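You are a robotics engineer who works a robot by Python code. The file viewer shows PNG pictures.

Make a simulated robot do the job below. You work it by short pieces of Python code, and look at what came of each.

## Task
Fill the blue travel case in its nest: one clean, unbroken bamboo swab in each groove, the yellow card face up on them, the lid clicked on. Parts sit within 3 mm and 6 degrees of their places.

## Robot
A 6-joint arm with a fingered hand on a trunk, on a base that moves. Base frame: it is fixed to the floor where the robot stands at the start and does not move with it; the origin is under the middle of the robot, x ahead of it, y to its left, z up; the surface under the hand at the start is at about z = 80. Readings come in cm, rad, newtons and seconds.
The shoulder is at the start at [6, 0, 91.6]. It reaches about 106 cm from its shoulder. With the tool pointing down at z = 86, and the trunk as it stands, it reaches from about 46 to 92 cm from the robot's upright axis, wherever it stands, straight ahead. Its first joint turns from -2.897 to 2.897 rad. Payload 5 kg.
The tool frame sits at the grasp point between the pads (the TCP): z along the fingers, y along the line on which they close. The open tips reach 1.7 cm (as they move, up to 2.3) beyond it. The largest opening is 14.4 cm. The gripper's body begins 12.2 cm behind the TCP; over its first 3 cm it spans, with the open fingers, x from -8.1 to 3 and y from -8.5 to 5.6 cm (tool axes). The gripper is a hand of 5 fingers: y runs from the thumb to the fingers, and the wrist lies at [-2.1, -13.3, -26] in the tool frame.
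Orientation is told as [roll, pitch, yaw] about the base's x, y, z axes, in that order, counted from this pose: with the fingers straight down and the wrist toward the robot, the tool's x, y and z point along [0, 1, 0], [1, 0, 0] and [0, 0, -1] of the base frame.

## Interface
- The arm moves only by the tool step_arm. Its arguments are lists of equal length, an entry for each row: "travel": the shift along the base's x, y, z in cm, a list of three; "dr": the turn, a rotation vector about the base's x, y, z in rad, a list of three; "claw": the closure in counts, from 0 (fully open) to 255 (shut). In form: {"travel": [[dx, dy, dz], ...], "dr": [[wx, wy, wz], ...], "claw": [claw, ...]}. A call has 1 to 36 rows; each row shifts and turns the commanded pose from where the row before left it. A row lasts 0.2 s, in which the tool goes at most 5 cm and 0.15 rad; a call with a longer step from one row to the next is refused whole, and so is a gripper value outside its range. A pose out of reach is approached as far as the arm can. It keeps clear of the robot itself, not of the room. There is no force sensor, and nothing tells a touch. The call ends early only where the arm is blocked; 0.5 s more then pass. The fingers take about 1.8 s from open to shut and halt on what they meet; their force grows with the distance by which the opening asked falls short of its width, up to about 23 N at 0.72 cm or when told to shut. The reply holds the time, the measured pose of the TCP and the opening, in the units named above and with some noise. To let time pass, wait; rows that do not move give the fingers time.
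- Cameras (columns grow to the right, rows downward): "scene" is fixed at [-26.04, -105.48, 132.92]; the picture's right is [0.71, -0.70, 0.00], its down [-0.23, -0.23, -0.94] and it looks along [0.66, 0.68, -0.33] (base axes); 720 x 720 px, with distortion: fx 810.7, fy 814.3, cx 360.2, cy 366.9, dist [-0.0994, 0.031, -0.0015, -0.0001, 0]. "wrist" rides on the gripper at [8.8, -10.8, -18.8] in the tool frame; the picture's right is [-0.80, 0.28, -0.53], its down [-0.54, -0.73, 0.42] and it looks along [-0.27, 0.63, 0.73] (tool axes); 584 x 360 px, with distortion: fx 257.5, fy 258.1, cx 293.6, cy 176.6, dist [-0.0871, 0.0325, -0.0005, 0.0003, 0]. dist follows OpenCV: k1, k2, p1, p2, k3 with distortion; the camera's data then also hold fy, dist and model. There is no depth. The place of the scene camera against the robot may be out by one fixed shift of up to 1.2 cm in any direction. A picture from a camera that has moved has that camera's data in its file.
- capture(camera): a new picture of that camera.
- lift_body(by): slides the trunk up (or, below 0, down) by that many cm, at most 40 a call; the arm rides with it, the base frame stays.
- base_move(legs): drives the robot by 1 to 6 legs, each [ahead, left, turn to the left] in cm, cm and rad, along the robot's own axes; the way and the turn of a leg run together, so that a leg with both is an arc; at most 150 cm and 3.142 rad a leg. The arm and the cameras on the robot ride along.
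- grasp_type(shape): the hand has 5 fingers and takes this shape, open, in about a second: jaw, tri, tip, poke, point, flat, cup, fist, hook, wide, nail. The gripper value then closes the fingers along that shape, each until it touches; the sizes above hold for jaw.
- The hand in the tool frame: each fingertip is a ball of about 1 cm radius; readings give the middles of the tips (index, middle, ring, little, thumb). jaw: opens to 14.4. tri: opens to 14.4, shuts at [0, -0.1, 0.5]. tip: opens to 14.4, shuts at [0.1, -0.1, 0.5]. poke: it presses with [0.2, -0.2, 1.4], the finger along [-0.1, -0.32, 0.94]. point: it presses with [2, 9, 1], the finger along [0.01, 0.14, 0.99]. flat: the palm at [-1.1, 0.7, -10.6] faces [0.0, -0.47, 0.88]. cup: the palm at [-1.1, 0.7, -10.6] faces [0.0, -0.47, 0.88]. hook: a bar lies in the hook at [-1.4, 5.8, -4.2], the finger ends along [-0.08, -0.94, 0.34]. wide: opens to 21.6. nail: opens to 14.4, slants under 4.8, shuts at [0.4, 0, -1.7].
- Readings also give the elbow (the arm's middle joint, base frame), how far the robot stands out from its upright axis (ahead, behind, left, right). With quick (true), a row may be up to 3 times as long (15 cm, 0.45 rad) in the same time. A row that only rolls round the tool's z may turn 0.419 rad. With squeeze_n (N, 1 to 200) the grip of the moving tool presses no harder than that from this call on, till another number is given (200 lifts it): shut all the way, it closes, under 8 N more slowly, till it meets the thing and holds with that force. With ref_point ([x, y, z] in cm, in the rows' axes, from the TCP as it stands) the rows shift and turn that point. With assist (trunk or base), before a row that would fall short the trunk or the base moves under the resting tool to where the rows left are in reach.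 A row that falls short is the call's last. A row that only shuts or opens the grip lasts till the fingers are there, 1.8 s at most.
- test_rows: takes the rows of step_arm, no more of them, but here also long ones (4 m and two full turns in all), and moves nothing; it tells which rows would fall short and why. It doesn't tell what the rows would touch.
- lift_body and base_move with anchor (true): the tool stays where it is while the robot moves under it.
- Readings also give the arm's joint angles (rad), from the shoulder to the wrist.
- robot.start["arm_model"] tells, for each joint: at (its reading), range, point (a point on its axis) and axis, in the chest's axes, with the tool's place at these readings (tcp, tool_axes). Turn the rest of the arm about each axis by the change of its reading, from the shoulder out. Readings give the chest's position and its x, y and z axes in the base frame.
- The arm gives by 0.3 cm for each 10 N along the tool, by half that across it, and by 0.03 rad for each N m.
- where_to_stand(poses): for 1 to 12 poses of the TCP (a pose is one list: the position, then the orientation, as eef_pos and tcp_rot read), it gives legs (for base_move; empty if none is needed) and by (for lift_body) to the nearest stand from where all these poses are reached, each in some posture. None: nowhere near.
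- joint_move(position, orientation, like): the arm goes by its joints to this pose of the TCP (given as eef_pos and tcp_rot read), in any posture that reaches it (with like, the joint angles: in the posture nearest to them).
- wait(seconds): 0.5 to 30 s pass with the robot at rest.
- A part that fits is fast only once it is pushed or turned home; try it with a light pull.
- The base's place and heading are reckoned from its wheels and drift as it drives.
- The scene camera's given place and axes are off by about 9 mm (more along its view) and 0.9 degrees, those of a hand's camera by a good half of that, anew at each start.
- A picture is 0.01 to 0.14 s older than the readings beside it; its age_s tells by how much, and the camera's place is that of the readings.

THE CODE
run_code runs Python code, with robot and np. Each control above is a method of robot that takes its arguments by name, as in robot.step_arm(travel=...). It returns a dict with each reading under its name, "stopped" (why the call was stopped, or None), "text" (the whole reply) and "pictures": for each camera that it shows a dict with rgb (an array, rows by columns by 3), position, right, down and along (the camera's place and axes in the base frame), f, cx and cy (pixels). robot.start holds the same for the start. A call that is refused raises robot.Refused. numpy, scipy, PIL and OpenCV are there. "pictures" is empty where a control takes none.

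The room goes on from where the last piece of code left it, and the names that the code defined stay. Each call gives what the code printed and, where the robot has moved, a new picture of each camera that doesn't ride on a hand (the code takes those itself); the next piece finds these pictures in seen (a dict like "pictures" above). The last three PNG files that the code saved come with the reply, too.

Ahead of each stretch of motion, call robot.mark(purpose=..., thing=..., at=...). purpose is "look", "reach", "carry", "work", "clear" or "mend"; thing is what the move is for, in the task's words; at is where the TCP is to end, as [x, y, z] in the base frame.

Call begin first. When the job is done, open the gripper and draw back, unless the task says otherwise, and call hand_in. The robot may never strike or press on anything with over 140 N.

Request:
begin()

```text
The code runs in /workdir/runs/start0.
clock: 0.0
eef_pos: [41.75, -18.22, 103.69]
tcp_rot: [0.0, -0.001, 0.0]
width: 14.37
shape: jaw
fingertips: [[0.95, 8.07, 0.42], [-1.66, 8.22, 0.58], [-3.92, 8.32, 0.03], [-6.12, 7.92, -2.58], [-0.02, -8.33, 0.29]]
joint angles: [0.735, -0.417, 0.0, 1.979, 0.098, 1.316, -1.211]
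elbow: [-1.86, 7.19, 125.33]
trunk travel left (down, up): [-32.5, 26.5]
robot x, y, heading: [-0.11, 0.01, -0.006]
stands out: [52.5, 31.9, 31.9, 31.9]
chest position: [-0.08, 0.01, 91.57]
chest axes: [[1.0, 0.0, -0.0001], [0.0, 1.0, -0.0001], [0.0001, 0.0001, 1.0]]
at 0 s; pictures: scene
```

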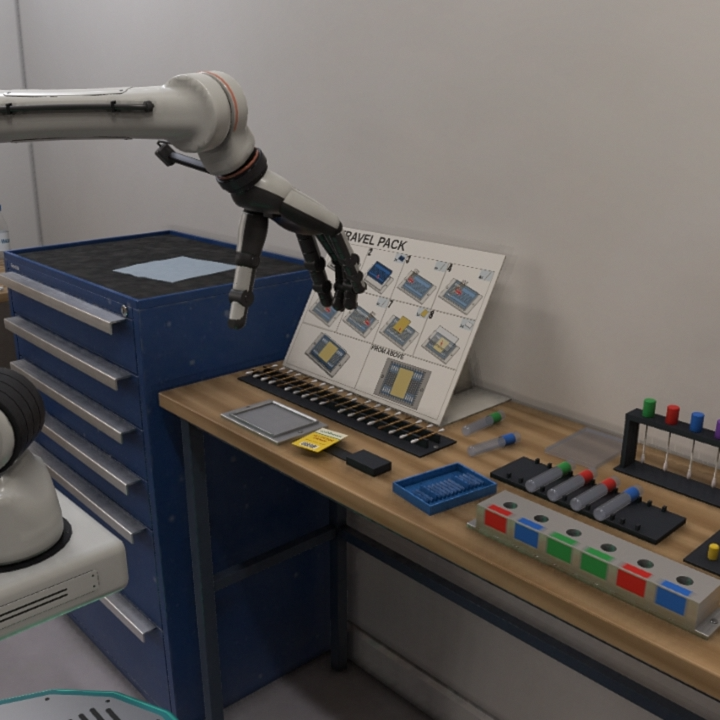

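```python
import cv2, json
from PIL import Image
print({k:(v if k!='pictures' else None) for k,v in robot.start.items()})
p=robot.capture(camera='scene')
print(p.keys())
s=p['pictures']['scene']
print({k:v for k,v in s.items() if k!='rgb'})
w=robot.capture(camera='wrist')['pictures']['wrist']
print({k:v for k,v in w.items() if k!='rgb'})
def crop(im,x0,y0,x1,y1,k,name):
    Image.fromarray(im[y0:y1,x0:x1]).resize((int((x1-x0)*k),int((y1-y0)*k)),Image.BICUBIC).save(name)
crop(s['rgb'],270,215,520,435,5,'a.png')
crop(s['rgb'],210,340,510,530,4.5,'b.png')
crop(w['rgb'],0,0,584,360,2,'c.png')
```

```text
{'stopped': None, 'text': 'clock: 0.0\neef_pos: [41.75, -18.22, 103.69]\ntcp_rot: [0.0, -0.001, 0.0]\nwidth: 14.37\nshape: jaw\nfingertips: [[0.95, 8.07, 0.42], [-1.66, 8.22, 0.58], [-3.92, 8.32, 0.03], [-6.12, 7.92, -2.58], [-0.02, -8.33, 0.29]]\njoint angles: [0.735, -0.417, 0.0, 1.979, 0.098, 1.316, -1.211]\nelbow: [-1.86, 7.19, 125.33]\ntrunk travel left (down, up): [-32.5, 26.5]\nrobot x, y, heading: [-0.11, 0.01, -0.006]\nstands out: [52.5, 31.9, 31.9, 31.9]\nchest position: [-0.08, 0.01, 91.57]\nchest axes: [[1.0, 0.0, -0.0001], [0.0, 1.0, -0.0001], [0.0001, 0.0001, 1.0]]', 'clock': 0.0, 'eef_pos': [41.75, -18.22, 103.69], 'tcp_rot': [0.0, -0.001, 0.0], 'width': 14.37, 'shape': 'jaw', 'fingertips': [[0.95, 8.07, 0.42], [-1.66, 8.22, 0.58], [-3.92, 8.32, 0.03], [-6.12, 7.92, -2.58], [-0.02, -8.33, 0.29]], 'joint angles': [0.735, -0.417, 0.0, 1.979, 0.098, 1.316, -1.211], 'elbow': [-1.86, 7.19, 125.33], 'trunk travel left (down, up)': [-32.5, 26.5], 'robot x, y, heading': [-0.11, 0.01, -0.006], 'stands out': [52.5, 31.9, 31.9, 31.9], 'chest position': [-0.08, 0.01, 91.57], 'chest axes': [[1.0, 0.0, -0.0001], [0.0, 1.0, -0.0001], [0.0001, 0.0001, 1.0]], 'pictures': None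, 'arm_model': {'at': [0.73548, -0.41696, 0.0, 1.9792, 0.09739, 1.31563, -1.21213], 'range': [[-2.86234, 2.86234], [-1.46608, 2.05949], [0.0, 0.0], [0.03491, 2.56563], [-2.86234, 2.86234], [-2.86234, 2.86234], [-3.00197, 3.00197]], 'point': [[5.99, -0.01, -17.14], [5.99, -0.01, 0.02], [2.8, 2.87, 9.73], [-1.98, 7.2, 33.95], [7.73, -1.59, 37.98], [28.41, -20.31, 38.22], [32.63, -20.31, 32.63]], 'axis': [[0.0001, 0.0001, -1.0], [0.671, 0.7415, 0.0001], [0.0, 0.0, 0.0], [0.671, 0.7415, 0.0001], [0.7415, -0.6709, 0.0086], [0.9486, 0.3039, 0.0886], [0.6019, -0.0001, -0.7986]], 'slides': [False, False, False, False, False, False, False], 'tcp': [41.75, -18.18, 12.2], 'tool_axes': [[0.0001, 1.0, 0.0], [1.0, -0.0001, 0.0001], [0.0001, 0.0, -1.0]]}}
dict_keys(['stopped', 'text', 'taken', 'pictures'])
{'position': array([ -26.04, -105.48,  132.92]), 'right': array([ 0.7146, -0.6995,  0.    ]), 'down': array([-0.2296, -0.2345, -0.9446]), 'along': array([ 0.6608,  0.6751, -0.3282]), 'f': 810.7, 'cx': 360.2, 'cy': 366.9, 'fy': 814.3, 'dist': array([-0.0994,  0.031 , -0.0015, -0.0001,  0.    ]), 'model': 'radial', 'age_s': 0.098}
{'position': array([ 31.02,  -9.35, 122.61]), 'right': array([ 0.2841, -0.7954,  0.5355]), 'down': array([-0.7254, -0.5434, -0.4223]), 'along': array([ 0.6269, -0.2685, -0.7313]), 'f': 257.5, 'cx': 293.6, 'cy': 176.6, 'fy': 258.1, 'dist': array([-0.0871,  0.0325, -0.0005,  0.0003,  0.    ]), 'model': 'radial', 'age_s': 0.12}
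at 0 s; pictures: a.png, b.png, c.png
```

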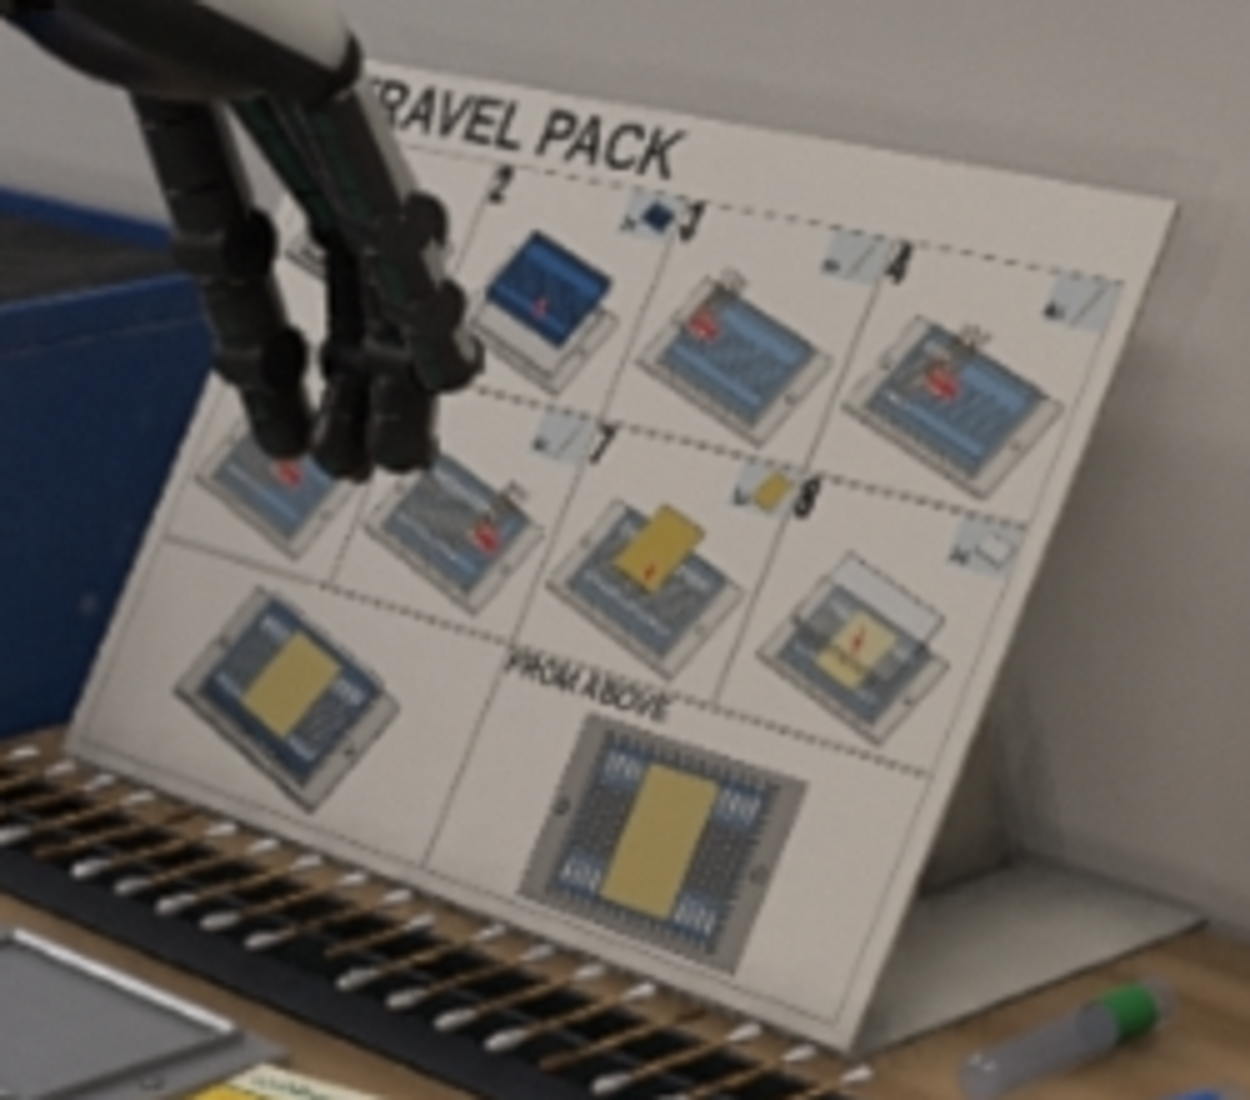

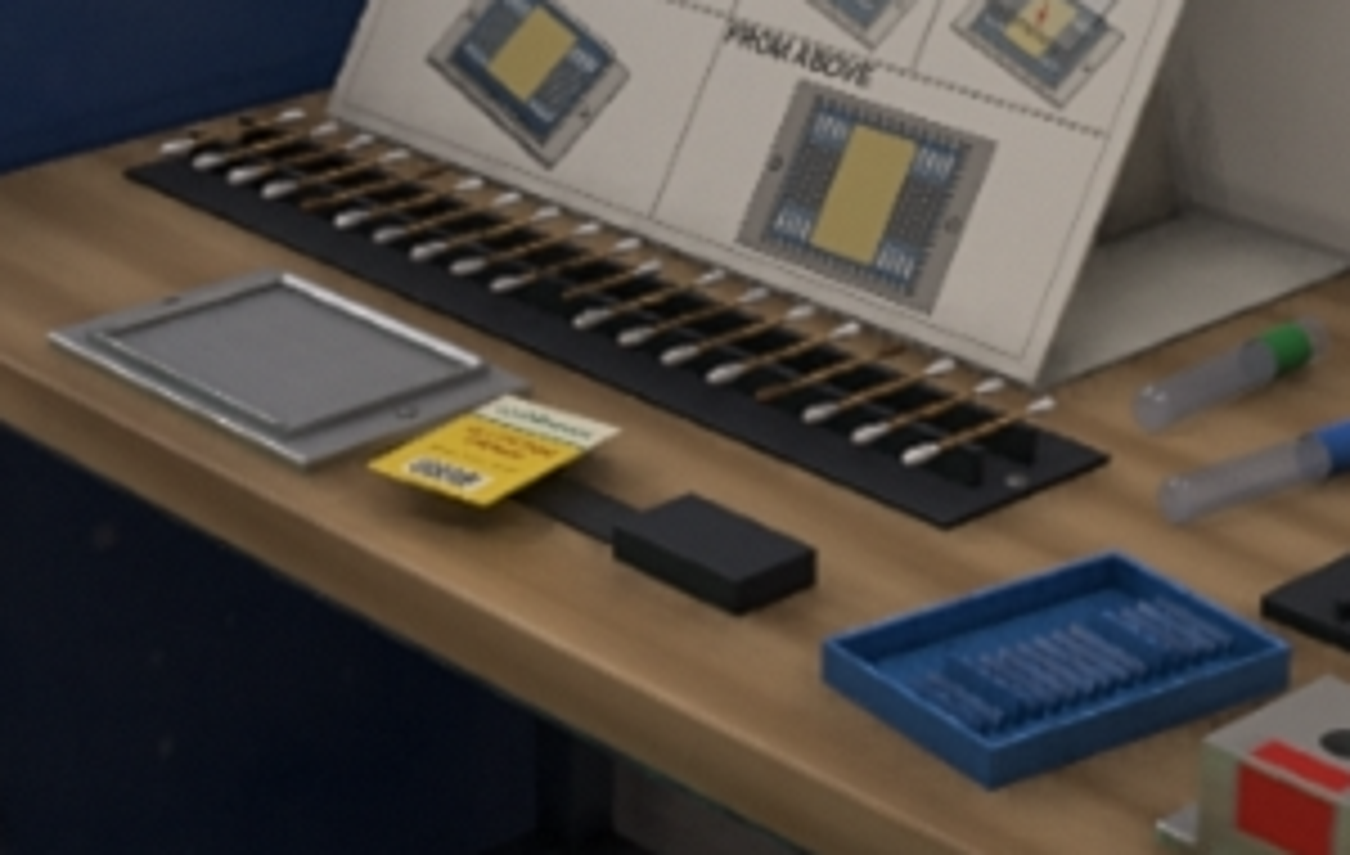

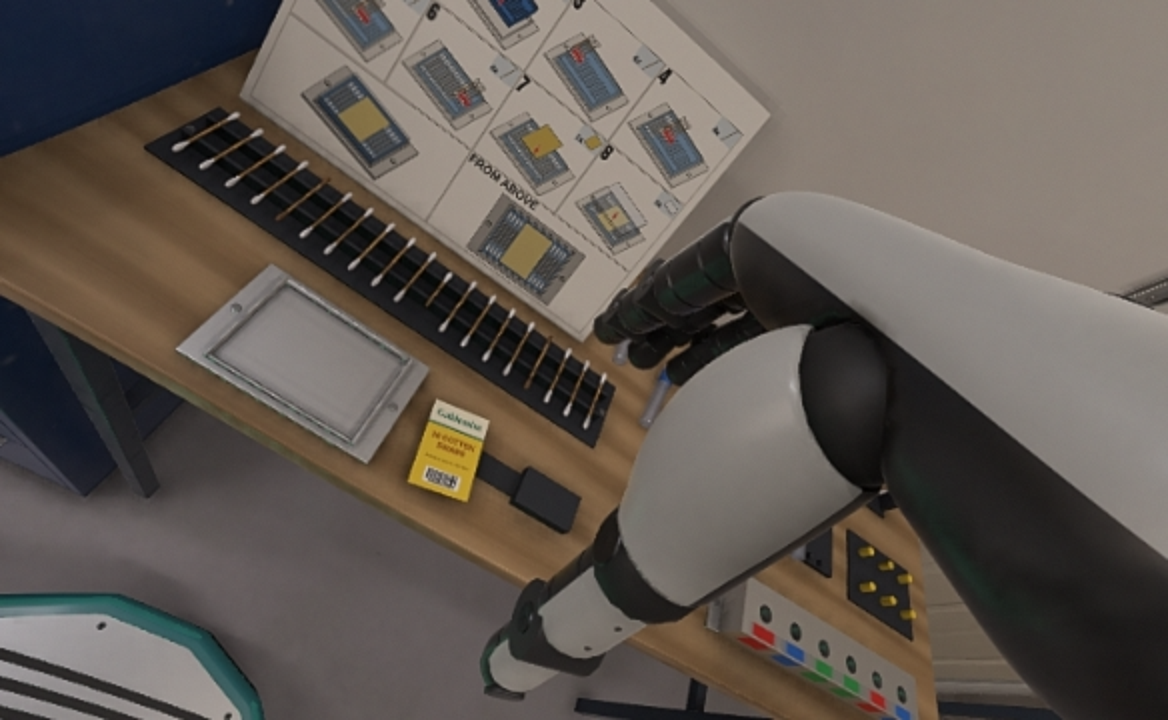

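```python
def cap(cam,n=6):
    ims=[]
    for i in range(n):
        p=robot.capture(camera=cam)['pictures'][cam]
        ims.append(p['rgb'].astype(np.float32))
    p=dict(p); p['f32']=np.mean(ims,0); p['rgb']=np.clip(p['f32']+0.5,0,255).astype(np.uint8)
    return p
def crop(im,x0,y0,x1,y1,k,name,gain=1.0,gamma=1.0):
    a=im[y0:y1,x0:x1].astype(np.float32)
    a=np.clip(a*gain/255,0,1)**gamma*255
    a=cv2.resize(a,None,fx=k,fy=k,interpolation=cv2.INTER_CUBIC)
    Image.fromarray(np.clip(a,0,255).astype(np.uint8)).save(name)
S0=cap('scene',10); W0=cap('wrist',10)
crop(S0['f32'],380,400,660,530,5,'a.png',1.3)
crop(W0['f32'],60,40,320,270,5,'b.png',1.3)
crop(W0['f32'],120,0,390,170,5,'c.png',1.3)
```

```text
at 0 s; pictures: a.png, b.png, c.png
```

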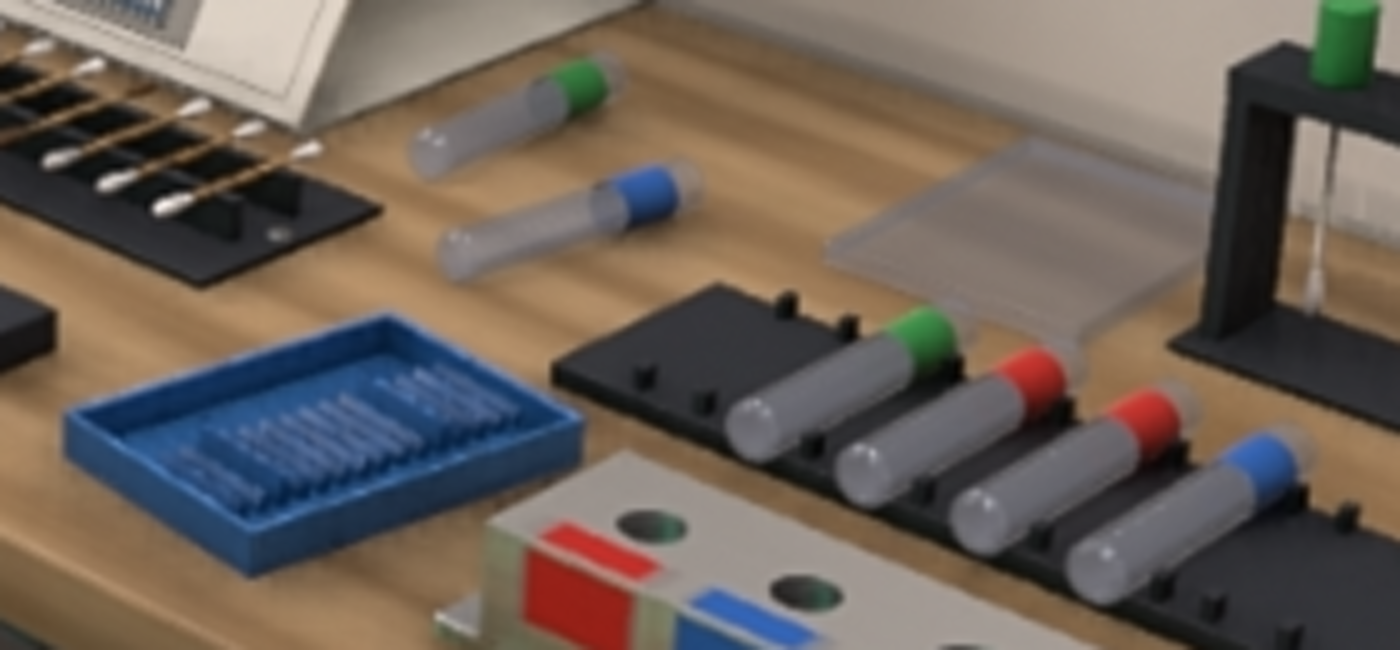

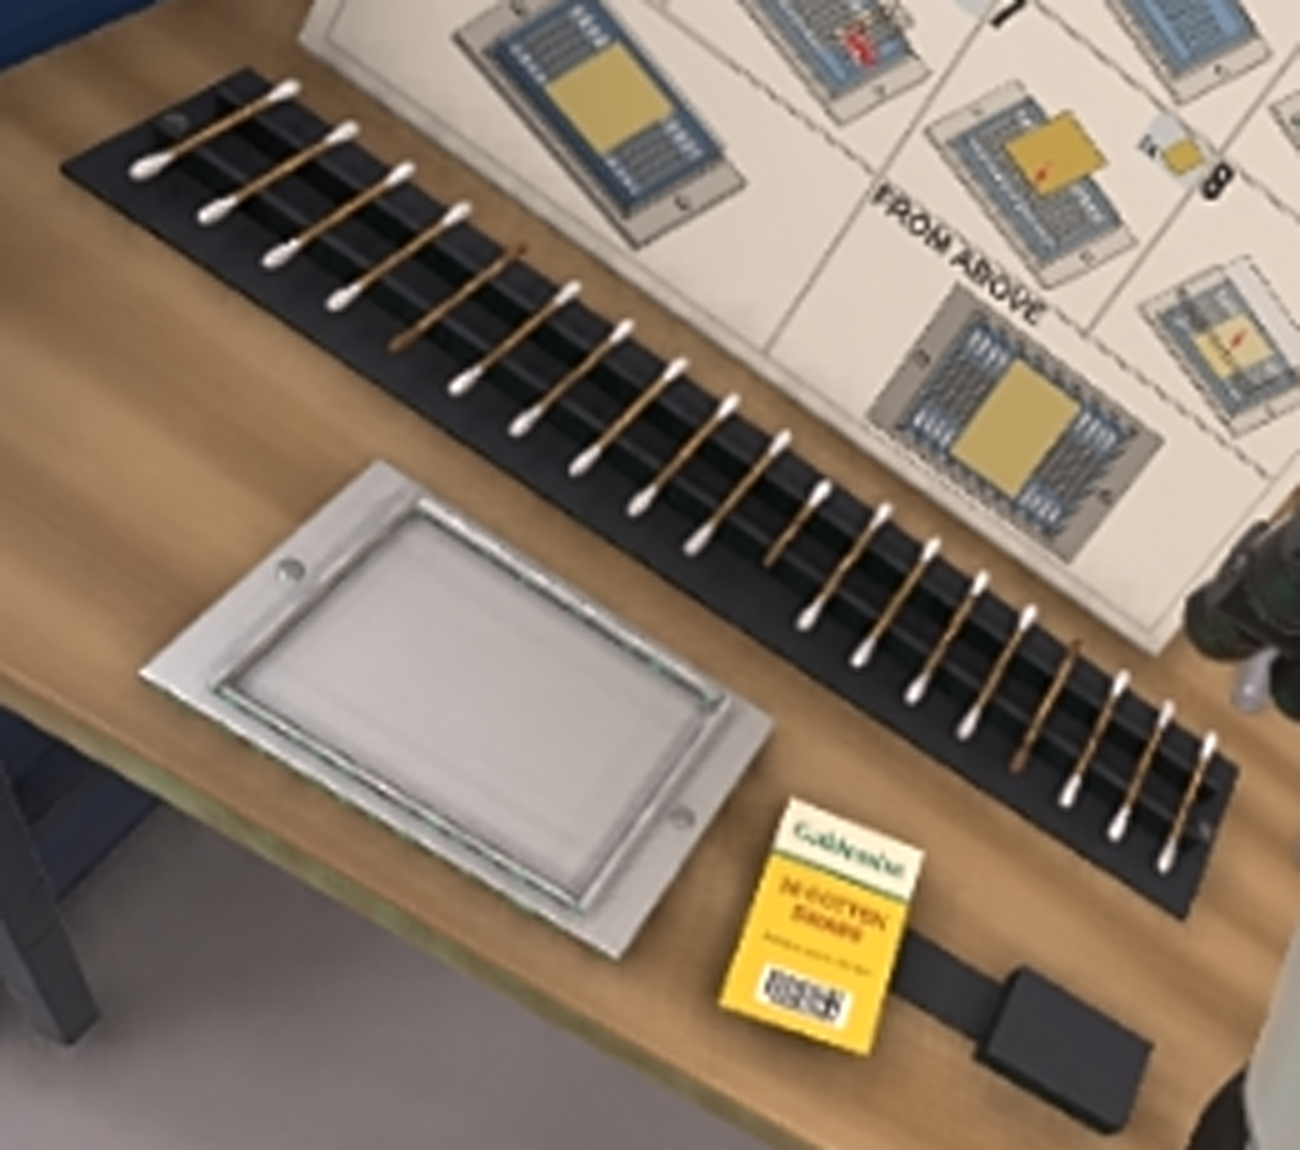

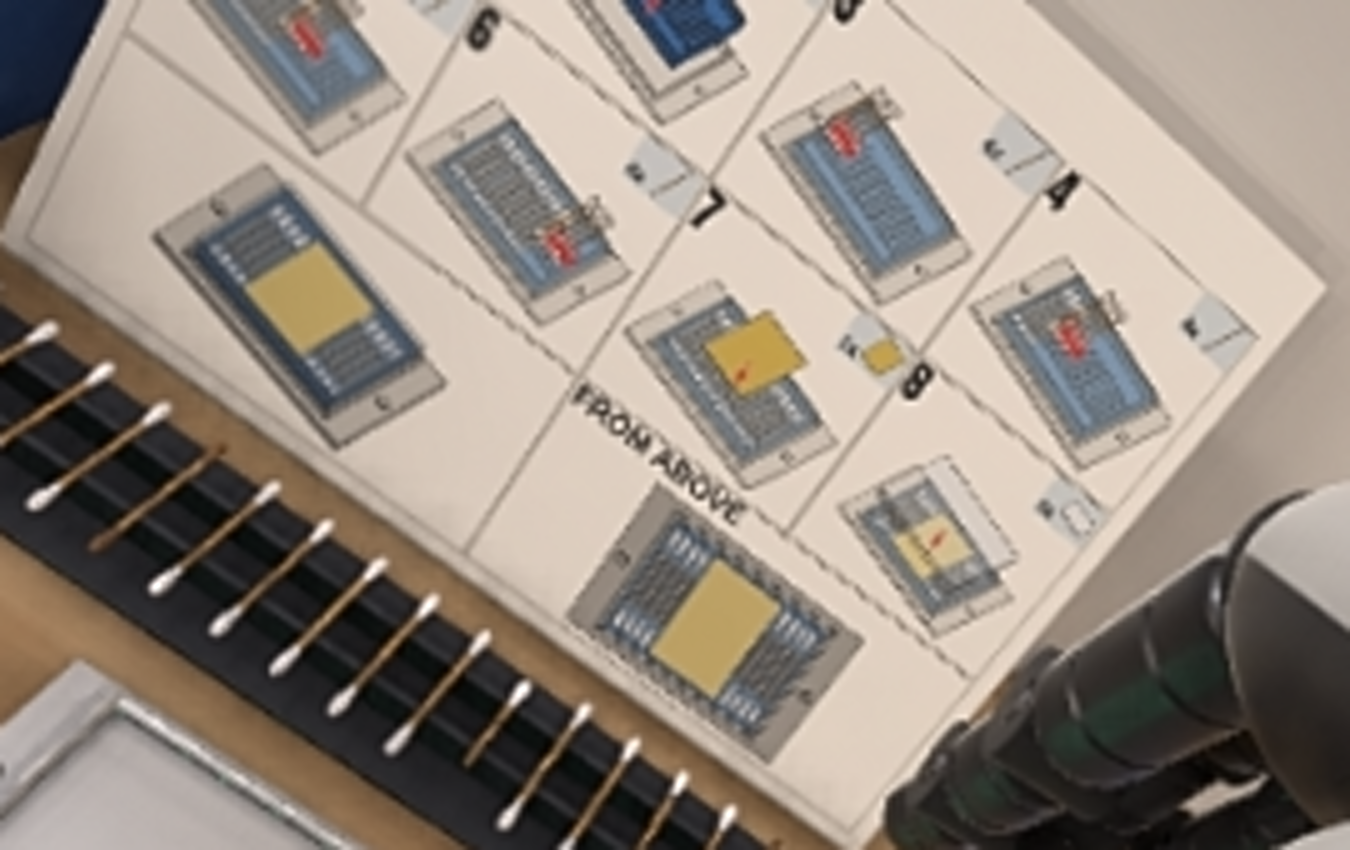

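```python
from scipy.spatial.transform import Rotation as Rot
from scipy.optimize import least_squares
def Kof(p): return np.array([[p['f'],0,p['cx']],[0,p['fy'],p['cy']],[0,0,1.]])
def Rc(p):
    M=np.stack([p['right'],p['down'],p['along']],1); U,_,Vt=np.linalg.svd(M); return U@Vt
def ray(p,uv):
    uv=np.asarray(uv,float).reshape(-1,1,2)
    n=cv2.undistortPointsIter(uv,Kof(p),np.asarray(p['dist'],float),None,None,(3,50,1e-9)).reshape(-1,2)
    d=np.c_[n,np.ones(len(n))]@Rc(p).T
    return d/np.linalg.norm(d,axis=1,keepdims=True)
def proj(p,X):
    X=np.asarray(X,float).reshape(-1,3)
    c=(X-p['position'])@Rc(p)
    return cv2.projectPoints(c,np.zeros(3),np.zeros(3),Kof(p),np.asarray(p['dist'],float))[0].reshape(-1,2)
def onz(p,uv,z):
    d=ray(p,uv); t=(z-p['position'][2])/d[:,2]
    return p['position']+d*t[:,None]
def tri(obs):
    A=np.zeros((3,3));b=np.zeros(3)
    for p,uv in obs:
        d=ray(p,uv)[0]; M=np.eye(3)-np.outer(d,d); A+=M; b+=M@p['position']
    X=np.linalg.solve(A,b)
    return X,[np.round(proj(p,X)[0]-uv,1) for p,uv in obs]
np.set_printoptions(precision=2,suppress=True,linewidth=160)
def c2(u,v,x0,y0,k): return np.array([(u+.5)/k-.5+x0,(v+.5)/k-.5+y0])
sb=lambda u,v:c2(u,v,210,340,4.5); wb=lambda u,v:c2(u,v,60,40,5)
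pairs={'nestFL':(sb(50,337),wb(140,675)),'nestFR':(sb(306,463),wb(617,957)),'nestBR':(sb(530,385),wb(773,718)),
'cardFL':(sb(368,466),wb(720,1005)),'cardFR':(sb(487,506),wb(868,1052)),'cardBR':(sb(622,430),wb(925,852)),'cardBL':(sb(503,394),wb(792,798)),
'rackFL':(sb(124,176),wb(62,168)),'rackFR':(sb(947,526),wb(1185,918)),'rackBR':(sb(1110,459),wb(1240,770)),
's1f':(sb(176,147),wb(147,167)),'s1b':(sb(290,116),wb(285,91)),'s19f':(sb(917,455),wb(1167,858)),'s19b':(sb(1040,405),wb(1210,745)),
'boardR':(sb(1035,386),wb(1157,655)),'boardL':(sb(328,112),wb(299,42))}
for k,(a,b) in pairs.items(): print(k,*tri([(S0,a),(W0,b)]))
sa=lambda u,v:c2(u,v,380,400,5)
for z in (80,81.5):
  print('case top',z,onz(S0,[sa(66,415),sa(388,314),sa(584,420),sa(250,530)],z))
print('case bot',onz(S0,[sa(66,460),sa(584,462),sa(250,576)],80))
print('lid',onz(S0,[sa(826,245),sa(1030,138),sa(1080,330)],80.5))
print('tubes',onz(S0,[sa(430,160),sa(610,80),sa(460,260),sa(690,190)],80.8))
print('rack',onz(S0,[sa(553,385),sa(715,295),sa(1170,345),sa(435,625)],80.))
```

```text
nestFL [46.68  5.08 78.85] [array([-6.4,  1.2]), array([ 8.3, -2.8])]
nestFR [ 46.3  -11.38  78.87] [array([-6. ,  2.3]), array([ 5.7, -3.3])]
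nestBR [ 57.18 -11.46  78.52] [array([-4.6,  2.8]), array([ 4.1, -2.5])]
cardFL [ 46.21 -14.98  79.92] [array([-6. ,  2.6]), array([ 5.5, -3.4])]
cardFR [ 47.23 -20.18  79.79] [array([-5.5,  2.9]), array([ 4.7, -3.2])]
cardBR [ 55.   -18.83  79.7 ] [array([-4.5,  3. ]), array([ 3.8, -2.5])]
cardBL [ 54.03 -13.51  79.77] [array([-4.7,  2.7]), array([ 4.2, -2.6])]
rackFL [61.08 19.8  77.86] [array([-5. ,  1.5]), array([ 6.7, -1.4])]
rackFR [ 59.35 -30.59  78.45] [array([-3.9,  3.3]), array([ 3. , -2.1])]
rackBR [ 67.95 -30.9   78.32] [array([-3.1,  3.2]), array([ 2.4, -1.7])]
s1f [62.09 17.32 79.51] [array([-5.4,  1.9]), array([ 6.8, -1.8])]
s1b [68.74 17.39 79.24] [array([-4.2,  2.1]), array([ 4.9, -1.8])]
s19f [ 60.45 -28.18  79.98] [array([-3.7,  3.3]), array([ 3. , -2.1])]
s19b [ 66.95 -28.35  79.9 ] [array([-3.3,  3.4]), array([ 2.7, -1.9])]
boardR [ 70.92 -24.83  78.39] [array([-3. ,  3.1]), array([ 2.5, -1.8])]
boardL [72.63 19.65 77.87] [array([-4.5,  2.4]), array([ 5. , -1.9])]
case top 80 [[ 49.07 -35.33  80.  ]
 [ 60.62 -37.61  80.  ]
 [ 59.25 -45.87  80.  ]
 [ 47.74 -43.38  80.  ]]
case top 81.5 [[ 46.94 -37.32  81.5 ]
 [ 58.17 -39.53  81.5 ]
 [ 56.83 -47.56  81.5 ]
 [ 45.65 -45.14  81.5 ]]
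case bot [[ 47.12 -37.19  80.  ]
 [ 57.21 -47.38  80.  ]
 [ 45.88 -45.    80.  ]]
lid [[ 73.11 -44.73  80.5 ]
 [ 84.88 -44.85  80.5 ]
 [ 73.4  -53.4   80.5 ]]
tubes [[ 68.99 -32.47  80.8 ]
 [ 78.5  -32.57  80.8 ]
 [ 63.75 -37.81  80.8 ]
 [ 72.97 -39.72  80.8 ]]
rack [[ 60.38 -43.92  80.  ]
 [ 68.64 -43.77  80.  ]
 [ 75.34 -55.34  80.  ]
 [ 47.34 -50.01  80.  ]]
at 0 s; pictures: none, as the robot has not moved
```

```python
D=np.deg2rad
def P(x,y,z,yaw): return [x,y,z,0,0,float(D(yaw))]
sets={'case79':[P(52,-42,81,79)],'case-11':[P(52,-42,81,-11)],'case-101':[P(52,-42,81,-101)],'nest0':[P(52,-3,81,0)],
'sw+':[P(65,17,80,90),P(64,-28,80,90),P(52,2,80,90),P(52,-8,80,90),P(50,-17,80,98),P(65,17,86,90),P(52,2,86,90)],
'sw-':[P(65,17,80,-90),P(64,-28,80,-90),P(52,2,80,-90),P(52,-8,80,-90),P(50,-17,80,-82)],
'lid0':[P(79,-49,81,0)],'lid90':[P(79,-49,81,90)],'lid-90':[P(79,-49,81,-90)]}
for k,v in sets.items():
    r=robot.where_to_stand(poses=v); print(k,r['text'])
cur=np.array([41.75,-18.22,103.69])
for nm,pts in {'a':[(52,-42,92,79),(52,-42,81,79),(52,-42,88,79),(52,-3,86,0),(52,-3,81,0),(65,17,86,90),(65,17,80,90),(52,2,80,90),(52,-8,80,90),(64,-28,80,90)],
 'b':[(52,-42,92,-11),(52,-42,81,-11),(52,-42,88,-11),(52,-3,86,90),(52,-3,81,90)]}.items():
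    c=cur.copy();y=0;T=[];Dr=[]
    for p in pts:
        T.append((np.array(p[:3])-c).tolist());Dr.append([0,0,float(D(p[3]-y))]);c=np.array(p[:3],float);y=p[3]
    r=robot.test_rows(travel=T,dr=Dr,claw=[0]*len(T)); print(nm,r)
```

```text
case79 legs: [[7.5, -7.5, 0.0]]
by: 10.0
case-11 legs: []
by: 0.0
case-101 legs: []
by: 0.0
nest0 legs: []
by: 0.0
sw+ legs: [[7.5, -15.0, 0.0]]
by: 0.0
sw- legs: [[7.5, 0.0, 0.0]]
by: 0.0
lid0 legs: [[15.0, -15.0, 0.0]]
by: 0.0
lid90 legs: [[22.5, -37.5, 0.0]]
by: 0.0
lid-90 legs: [[15.0, -15.0, 0.0]]
by: 0.0
a {'stopped': None, 'text': 'would fall short: row 1, 2, 3 (row 1: joint 6 at its end (1 is at the shoulder); short by 2.4 cm and 0.122 rad; another posture of the arm reaches the last pose; with assist the robot looks for a place from which the rows are in reach)\nfingertips at the last pose, as now bent (base frame): [[63.1, -19.8, 79.6], [65.6, -19.7, 79.5], [67.9, -19.6, 80.1], [70.1, -19.9, 82.7], [64.0, -36.2, 79.8]]', 'would fall short': 'row 1, 2, 3 (row 1: joint 6 at its end (1 is at the shoulder); short by 2.4 cm and 0.122 rad; another posture of the arm reaches the last pose; with assist the robot looks for a place from which the rows are in reach)', 'fingertips at the last pose, as now bent (base frame)': [[63.1, -19.8, 79.6], [65.6, -19.7, 79.5], [67.9, -19.6, 80.1], [70.1, -19.9, 82.7], [64.0, -36.2, 79.8]], 'pictures': {}}
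b {'stopped': None, 'text': 'every row is in reach\nfingertips at the last pose, as now bent (base frame): [[51.1, 5.2, 80.6], [53.6, 5.3, 80.5], [55.9, 5.4, 81.1], [58.1, 5.1, 83.7], [52.0, -11.2, 80.8]]', 'every row is in reach': '', 'fingertips at the last pose, as now bent (base frame)': [[51.1, 5.2, 80.6], [53.6, 5.3, 80.5], [55.9, 5.4, 81.1], [58.1, 5.1, 83.7], [52.0, -11.2, 80.8]], 'pictures': {}}
at 0 s; pictures: scene
```

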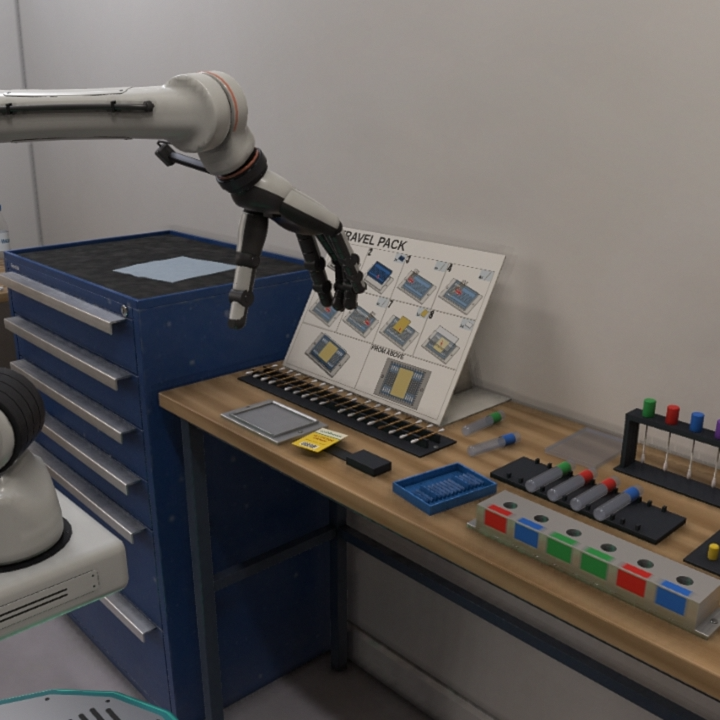

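```python
AM=robot.start['arm_model']
q_at=np.array(AM['at']);PT=np.array(AM['point']);AX=np.array(AM['axis']);RNG=np.array(AM['range'])
R0=np.array([[0,1,0],[1,0,0],[0,0,-1.]]).T
def fk(q,chest=np.array([-0.08,0.01,91.57]),allp=False):
    R=np.eye(3);t=np.zeros(3);pts=[]
    for i in range(7):
        pts.append(R@PT[i]+t+chest)
        if i==2: continue
        a=AX[i]/np.linalg.norm(AX[i]); Ri=Rot.from_rotvec(a*(q[i]-q_at[i])).as_matrix()
        t=t+R@(PT[i]-Ri@PT[i]); R=R@Ri
    p=R@np.array(AM['tcp'])+t+chest; Rt=R@np.array(AM['tool_axes']).T
    return (p,Rt,np.array(pts)) if allp else (p,Rt)
def Rtool(rpy): return Rot.from_euler('xyz',rpy).as_matrix()@R0
def ik(p,R,q0,chest=np.array([-0.08,0.01,91.57])):
    idx=[0,1,3,4,5,6]
    def f(x):
        q=np.zeros(7);q[idx]=x;pp,RR=fk(q,chest)
        return np.r_[pp-p,30*Rot.from_matrix(RR@R.T).as_rotvec()]
    r=least_squares(f,np.array(q0)[idx]); q=np.zeros(7);q[idx]=r.x
    return q,np.linalg.norm(r.fun)
def chain(pts,q=None,chest=np.array([-0.08,0.01,91.57]),start=(41.75,-18.22,103.69,0)):
    q=q_at.copy() if q is None else q; c=np.array(start,float)
    for p in pts:
        p=np.array(p,float)
        for s in np.linspace(0,1,8)[1:]:
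            m=c+(p-c)*s; q,e=ik(m[:3],Rtool([0,0,D(m[3])]),q,chest)
        c=p; print(p,q,round(e,2),'LIM' if np.any((q<RNG[:,0]-1e-6)|(q>RNG[:,1]+1e-6)) else '')
print('+90');chain([(52,-42,81,-11),(52,-3,81,90),(65,17,80,90),(52,2,80,90),(52,-8,80,90),(64,-10,80,90),(64,-20,80,90),(64,-28,80,90),(50,-17,80,98),(79,-49,81,0)])
print('-90');chain([(52,-42,81,-11),(52,-3,81,-90),(65,17,80,-90),(52,2,80,-90),(52,-8,80,-90),(64,-28,80,-90),(50,-17,80,-82),(79,-49,81,0),(79,-49,81,-90)])
print('c');chain([(52,-42,81,-101),(52,-3,81,0)])
```

```text
+90
[ 52. -42.  81. -11.] [ 0.91  0.33  0.    1.76  0.5   0.77 -1.39] 0.0 
[52. -3. 81. 90.] [ 0.33  0.28  0.    1.82  0.16  1.59 -2.61] 0.0 
[65. 17. 80. 90.] [-0.06  0.57  0.    1.43  0.29  1.42 -2.2 ] 0.0 
[52.  2. 80. 90.] [ 0.23  0.26  0.    1.88  0.23  1.49 -2.53] 0.0 
[52. -8. 80. 90.] [ 0.42  0.34  0.    1.77  0.1   1.64 -2.7 ] 0.0 
[ 64. -10.  80.  90.] [ 0.37  0.66  0.    1.27  0.04  1.8  -2.64] 0.0 
[ 64. -20.  80.  90.] [ 0.51  0.81  0.    1.04 -0.11  2.01 -2.8 ] 0.0 
[ 64. -28.  80.  90.] [ 0.6   1.    0.    0.7  -0.29  2.27 -2.97] 0.0 
[ 50. -17.  80.  98.] [ 0.56  0.44  0.    1.62 -0.11  1.86 -2.99] 0.0 
[ 79. -49.  81.   0.] [ 0.71  1.27  0.    0.21  0.07  1.33 -1.15] 2.4 
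-90
[ 52. -42.  81. -11.] [ 0.91  0.33  0.    1.76  0.5   0.77 -1.39] 0.0 
[ 52.  -3.  81. -90.] [-0.23  0.13  0.    2.01 -1.09  1.48  1.68] 0.0 
[ 65.  17.  80. -90.] [-0.49  0.66  0.    1.28 -1.16  1.88  1.57] 0.0 
[ 52.   2.  80. -90.] [-0.34  0.18  0.    1.98 -1.08  1.53  1.74] 0.0 
[ 52.  -8.  80. -90.] [-0.12  0.13  0.    2.05 -1.1   1.38  1.66] 0.0 
[ 64. -28.  80. -90.] [ 0.26  0.47  0.    1.57 -1.08  1.23  1.34] 0.0 
[ 50. -17.  80. -82.] [ 0.1   0.02  0.    2.17 -1.1   1.11  1.52] 0.0 
[ 79. -49.  81.   0.] [ 0.71  1.27  0.    0.21  0.07  1.33 -1.15] 2.4 
[ 79. -49.  81. -90.] [ 0.47  1.27  0.    0.21 -1.04  1.56  0.69] 2.94 
c
[  52.  -42.   81. -101.] [ 0.55  0.38  0.    1.69 -1.06  1.14  1.31] 0.0 
[52. -3. 81.  0.] [ 0.16 -0.19  0.    2.36  0.18  0.39 -0.49] 0.0
at 0 s; pictures: none, as the robot has not moved
```

```python
print(onz(W0,[[290,352],[347,342],[347,358],[75,247],[45,245],[130,350],[55,298]],0))
for ch in [(0,-22),(4,-22)]:
    print(ch)
    chest=np.array([ch[0],ch[1],91.57])
    chain([(52,-42,81,-11),(52,-3,81,90),(65,17,80,90),(65,17,86,90),(52,2,80,90),(52,-8,80,90),(64,-28,80,90),(50,-17,80,98),(81,-48,80,0),(81,-48,90,0)],chest=chest,start=(41.75+ch[0],-18.22+ch[1],103.69,0))
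    chain([(52,-42,81,79),(52,-3,81,0)],chest=chest,start=(41.75+ch[0],-18.22+ch[1],103.69,0))
crop(S0['f32'],0,180,720,720,2,'a.png',1.5,0.8)
crop(W0['f32'],0,0,584,360,2.5,'b.png',1.5,0.8)
```

```text
[[  44.16  -85.03    0.  ]
 [  59.16 -118.77    0.  ]
 [  51.79 -120.46    0.  ]
 [  46.03   17.1     0.  ]
 [  42.52   25.14    0.  ]
 [  23.97  -19.94    0.  ]
 [  29.69   10.91    0.  ]]
(0, -22)
[ 52. -42.  81. -11.] [ 0.54 -0.06  0.    2.23  0.43  0.47 -0.92] 0.0 
[52. -3. 81. 90.] [-0.12  0.22  0.    1.91  0.4   1.26 -2.19] 0.0 
[65. 17. 80. 90.] [-0.4   0.72  0.    1.18  0.34  1.26 -1.81] 0.0 
[65. 17. 86. 90.] [-0.4   0.68  0.    1.09  0.26  1.38 -1.77] 0.0 
[52.  2. 80. 90.] [-0.22  0.25  0.    1.89  0.45  1.17 -2.11] 0.0 
[52. -8. 80. 90.] [-0.01  0.22  0.    1.93  0.37  1.31 -2.3 ] 0.0 
[ 64. -28.  80.  90.] [ 0.31  0.62  0.    1.34  0.09  1.72 -2.58] 0.0 
[ 50. -17.  80.  98.] [ 0.16  0.24  0.    1.91  0.2   1.53 -2.6 ] 0.0 
[ 81. -48.  80.   0.] [ 0.43  0.77  0.    1.1   0.18  0.83 -0.87] 0.0 
[ 81. -48.  90.   0.] [ 0.43  0.73  0.    0.91  0.03  1.07 -0.84] 0.0 
[ 52. -42.  81.  79.] [ 0.63  0.43  0.    1.62  0.05  1.73 -2.72] 0.0 
[52. -3. 81.  0.] [-0.48 -0.09  0.    2.26 -0.8   0.54  0.87] 0.0 
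(4, -22)
[ 52. -42.  81. -11.] [ 0.6  -0.15  0.    2.33  0.48  0.5  -1.03] 0.0 
[52. -3. 81. 90.] [-0.13  0.12  0.    2.03  0.42  1.23 -2.2 ] 0.0 
[65. 17. 80. 90.] [-0.42  0.61  0.    1.37  0.39  1.18 -1.81] 0.0 
[65. 17. 86. 90.] [-0.42  0.56  0.    1.29  0.3   1.29 -1.76] 0.0 
[52.  2. 80. 90.] [-0.24  0.16  0.    2.02  0.48  1.13 -2.11] 0.0 
[52. -8. 80. 90.] [-0.02  0.12  0.    2.06  0.39  1.28 -2.31] 0.0 
[ 64. -28.  80.  90.] [ 0.33  0.51  0.    1.51  0.11  1.67 -2.61] 0.0 
[ 50. -17.  80.  98.] [ 0.18  0.14  0.    2.04  0.2   1.51 -2.62] 0.0 
[ 81. -48.  80.   0.] [ 0.45  0.65  0.    1.29  0.25  0.76 -0.93] 0.0 
[ 81. -48.  90.   0.] [ 0.45  0.59  0.    1.14  0.1   0.99 -0.88] 0.0 
[ 52. -42.  81.  79.] [ 0.68  0.34  0.    1.74  0.04  1.71 -2.77] 0.0 
[52. -3. 81.  0.] [-0.53 -0.19  0.    2.36 -0.84  0.57  0.93] 0.0
at 0 s; pictures: a.png, b.png
```

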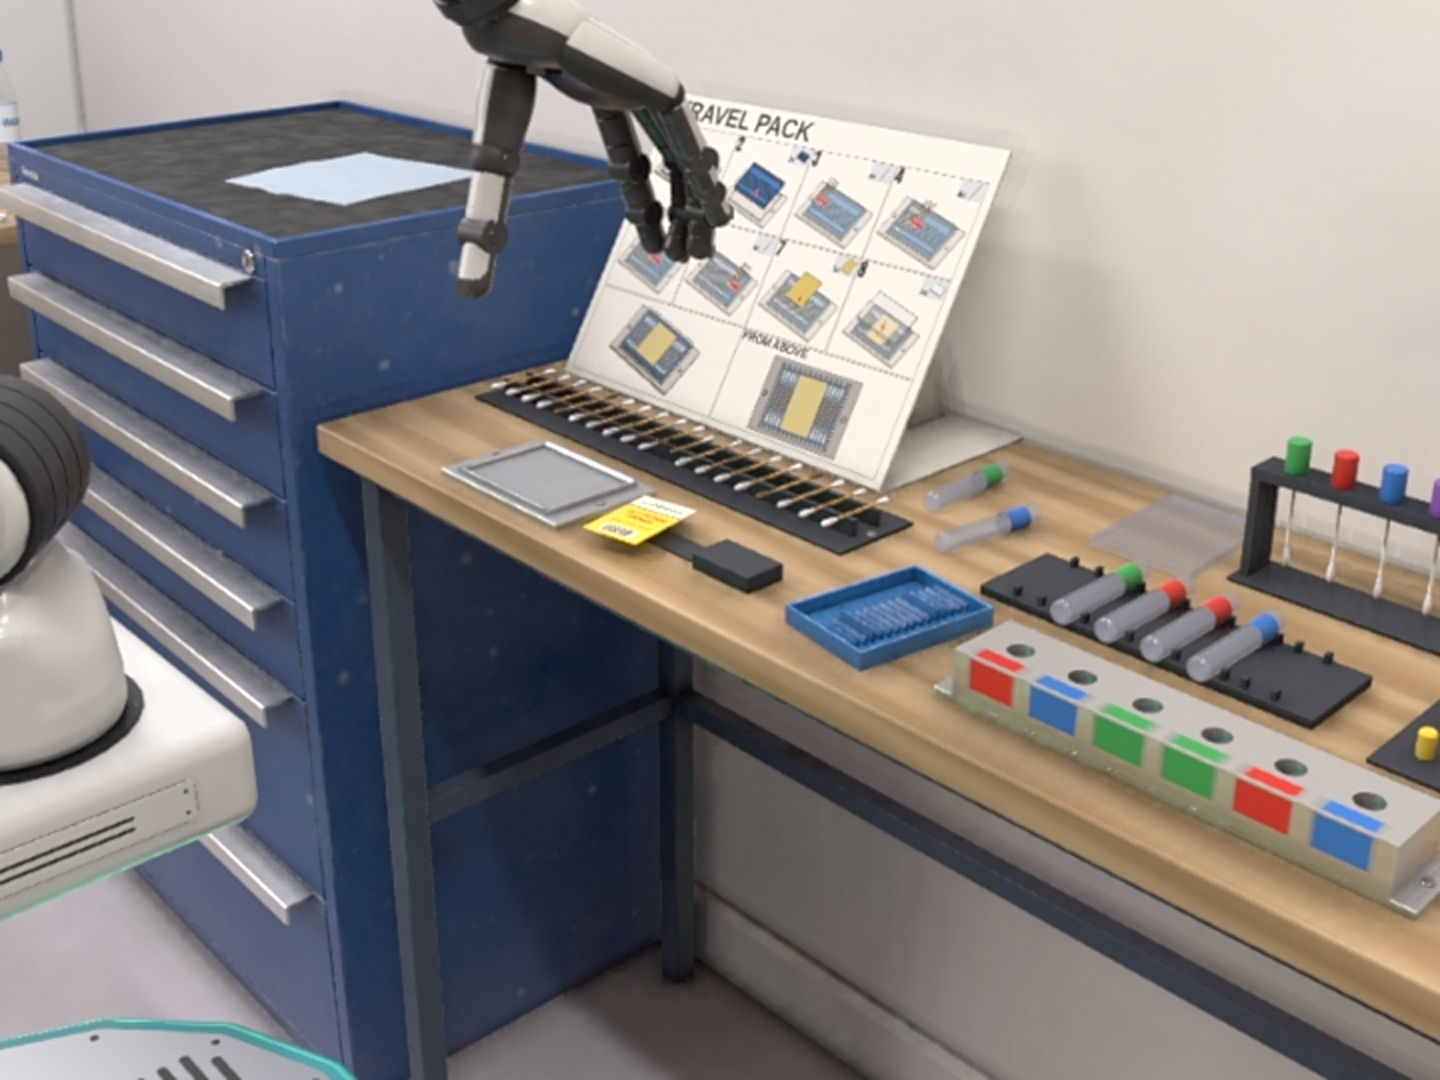

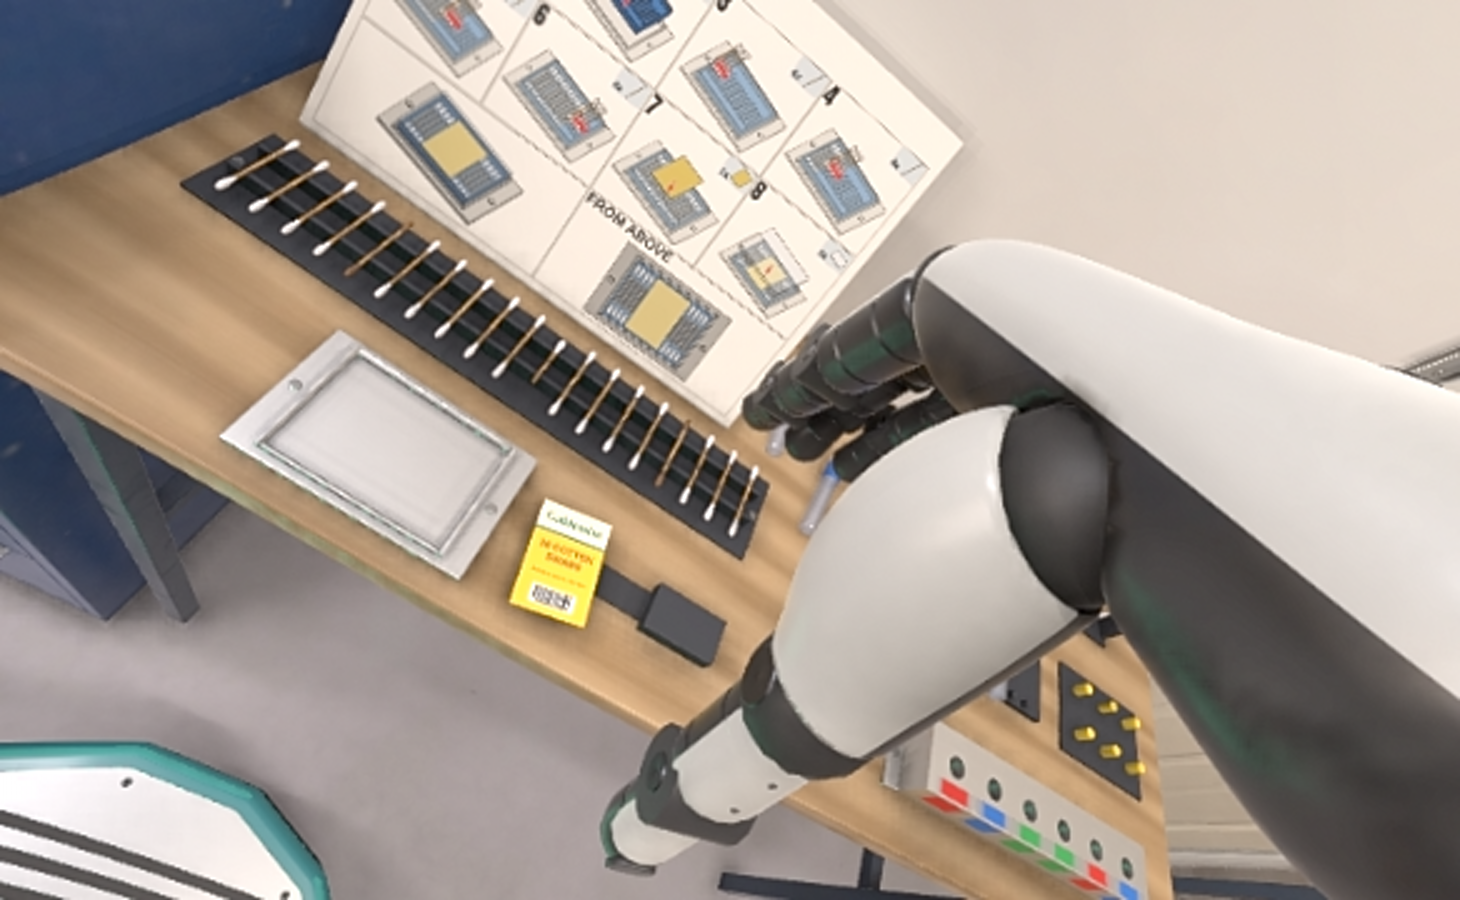

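```python
robot.mark(purpose='reach',thing='blue travel case',at=[41.75,-40.2,103.7])
r=robot.base_move(legs=[[0,-22,0]]); print(r['text'])
LOG=[]
def snap(name,r,n=6,scene=True):
    w=cap('wrist',n); w['read']=r; w['name']=name
    s=cap('scene',n) if scene else None
    LOG.append((name,w,s)); return w,s
W1,S1=snap('afterbase',r)
print(robot.capture(camera='wrist')['text'])
print({k:v for k,v in W1.items() if k not in('rgb','f32','read')})
crop(W1['f32'],0,0,584,360,2.5,'b.png',1.3,0.9)
```

```text
clock: 1.7
eef_pos: [41.66, -40.59, 103.68]
tcp_rot: [0.0, -0.001, -0.001]
width: 14.37
shape: jaw
fingertips: [[0.95, 8.07, 0.42], [-1.66, 8.22, 0.58], [-3.92, 8.32, 0.03], [-6.12, 7.92, -2.58], [-0.02, -8.33, 0.29]]
joint angles: [0.737, -0.417, 0.0, 1.979, 0.098, 1.316, -1.213]
elbow: [-1.87, -15.03, 125.34]
trunk travel left (down, up): [-32.5, 26.5]
robot x, y, heading: [-0.05, -22.09, -0.001]
stands out: [52.5, 31.9, 31.9, 31.9]
chest position: [0.03, -22.29, 91.67]
chest axes: [[1.0, -0.0016, -0.0001], [0.0016, 1.0, -0.0005], [0.0001, 0.0005, 1.0]]
taken
{'position': array([ 30.88, -31.96, 122.54]), 'right': array([ 0.28, -0.8 ,  0.53]), 'down': array([-0.73, -0.54, -0.42]), 'along': array([ 0.63, -0.27, -0.73]), 'f': 257.5, 'cx': 293.6, 'cy': 176.6, 'fy': 258.1, 'dist': array([-0.09,  0.03, -0.  ,  0.  ,  0.  ]), 'model': 'radial', 'age_s': 0.119, 'name': 'afterbase'}
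at 2 s; pictures: scene, b.png
```

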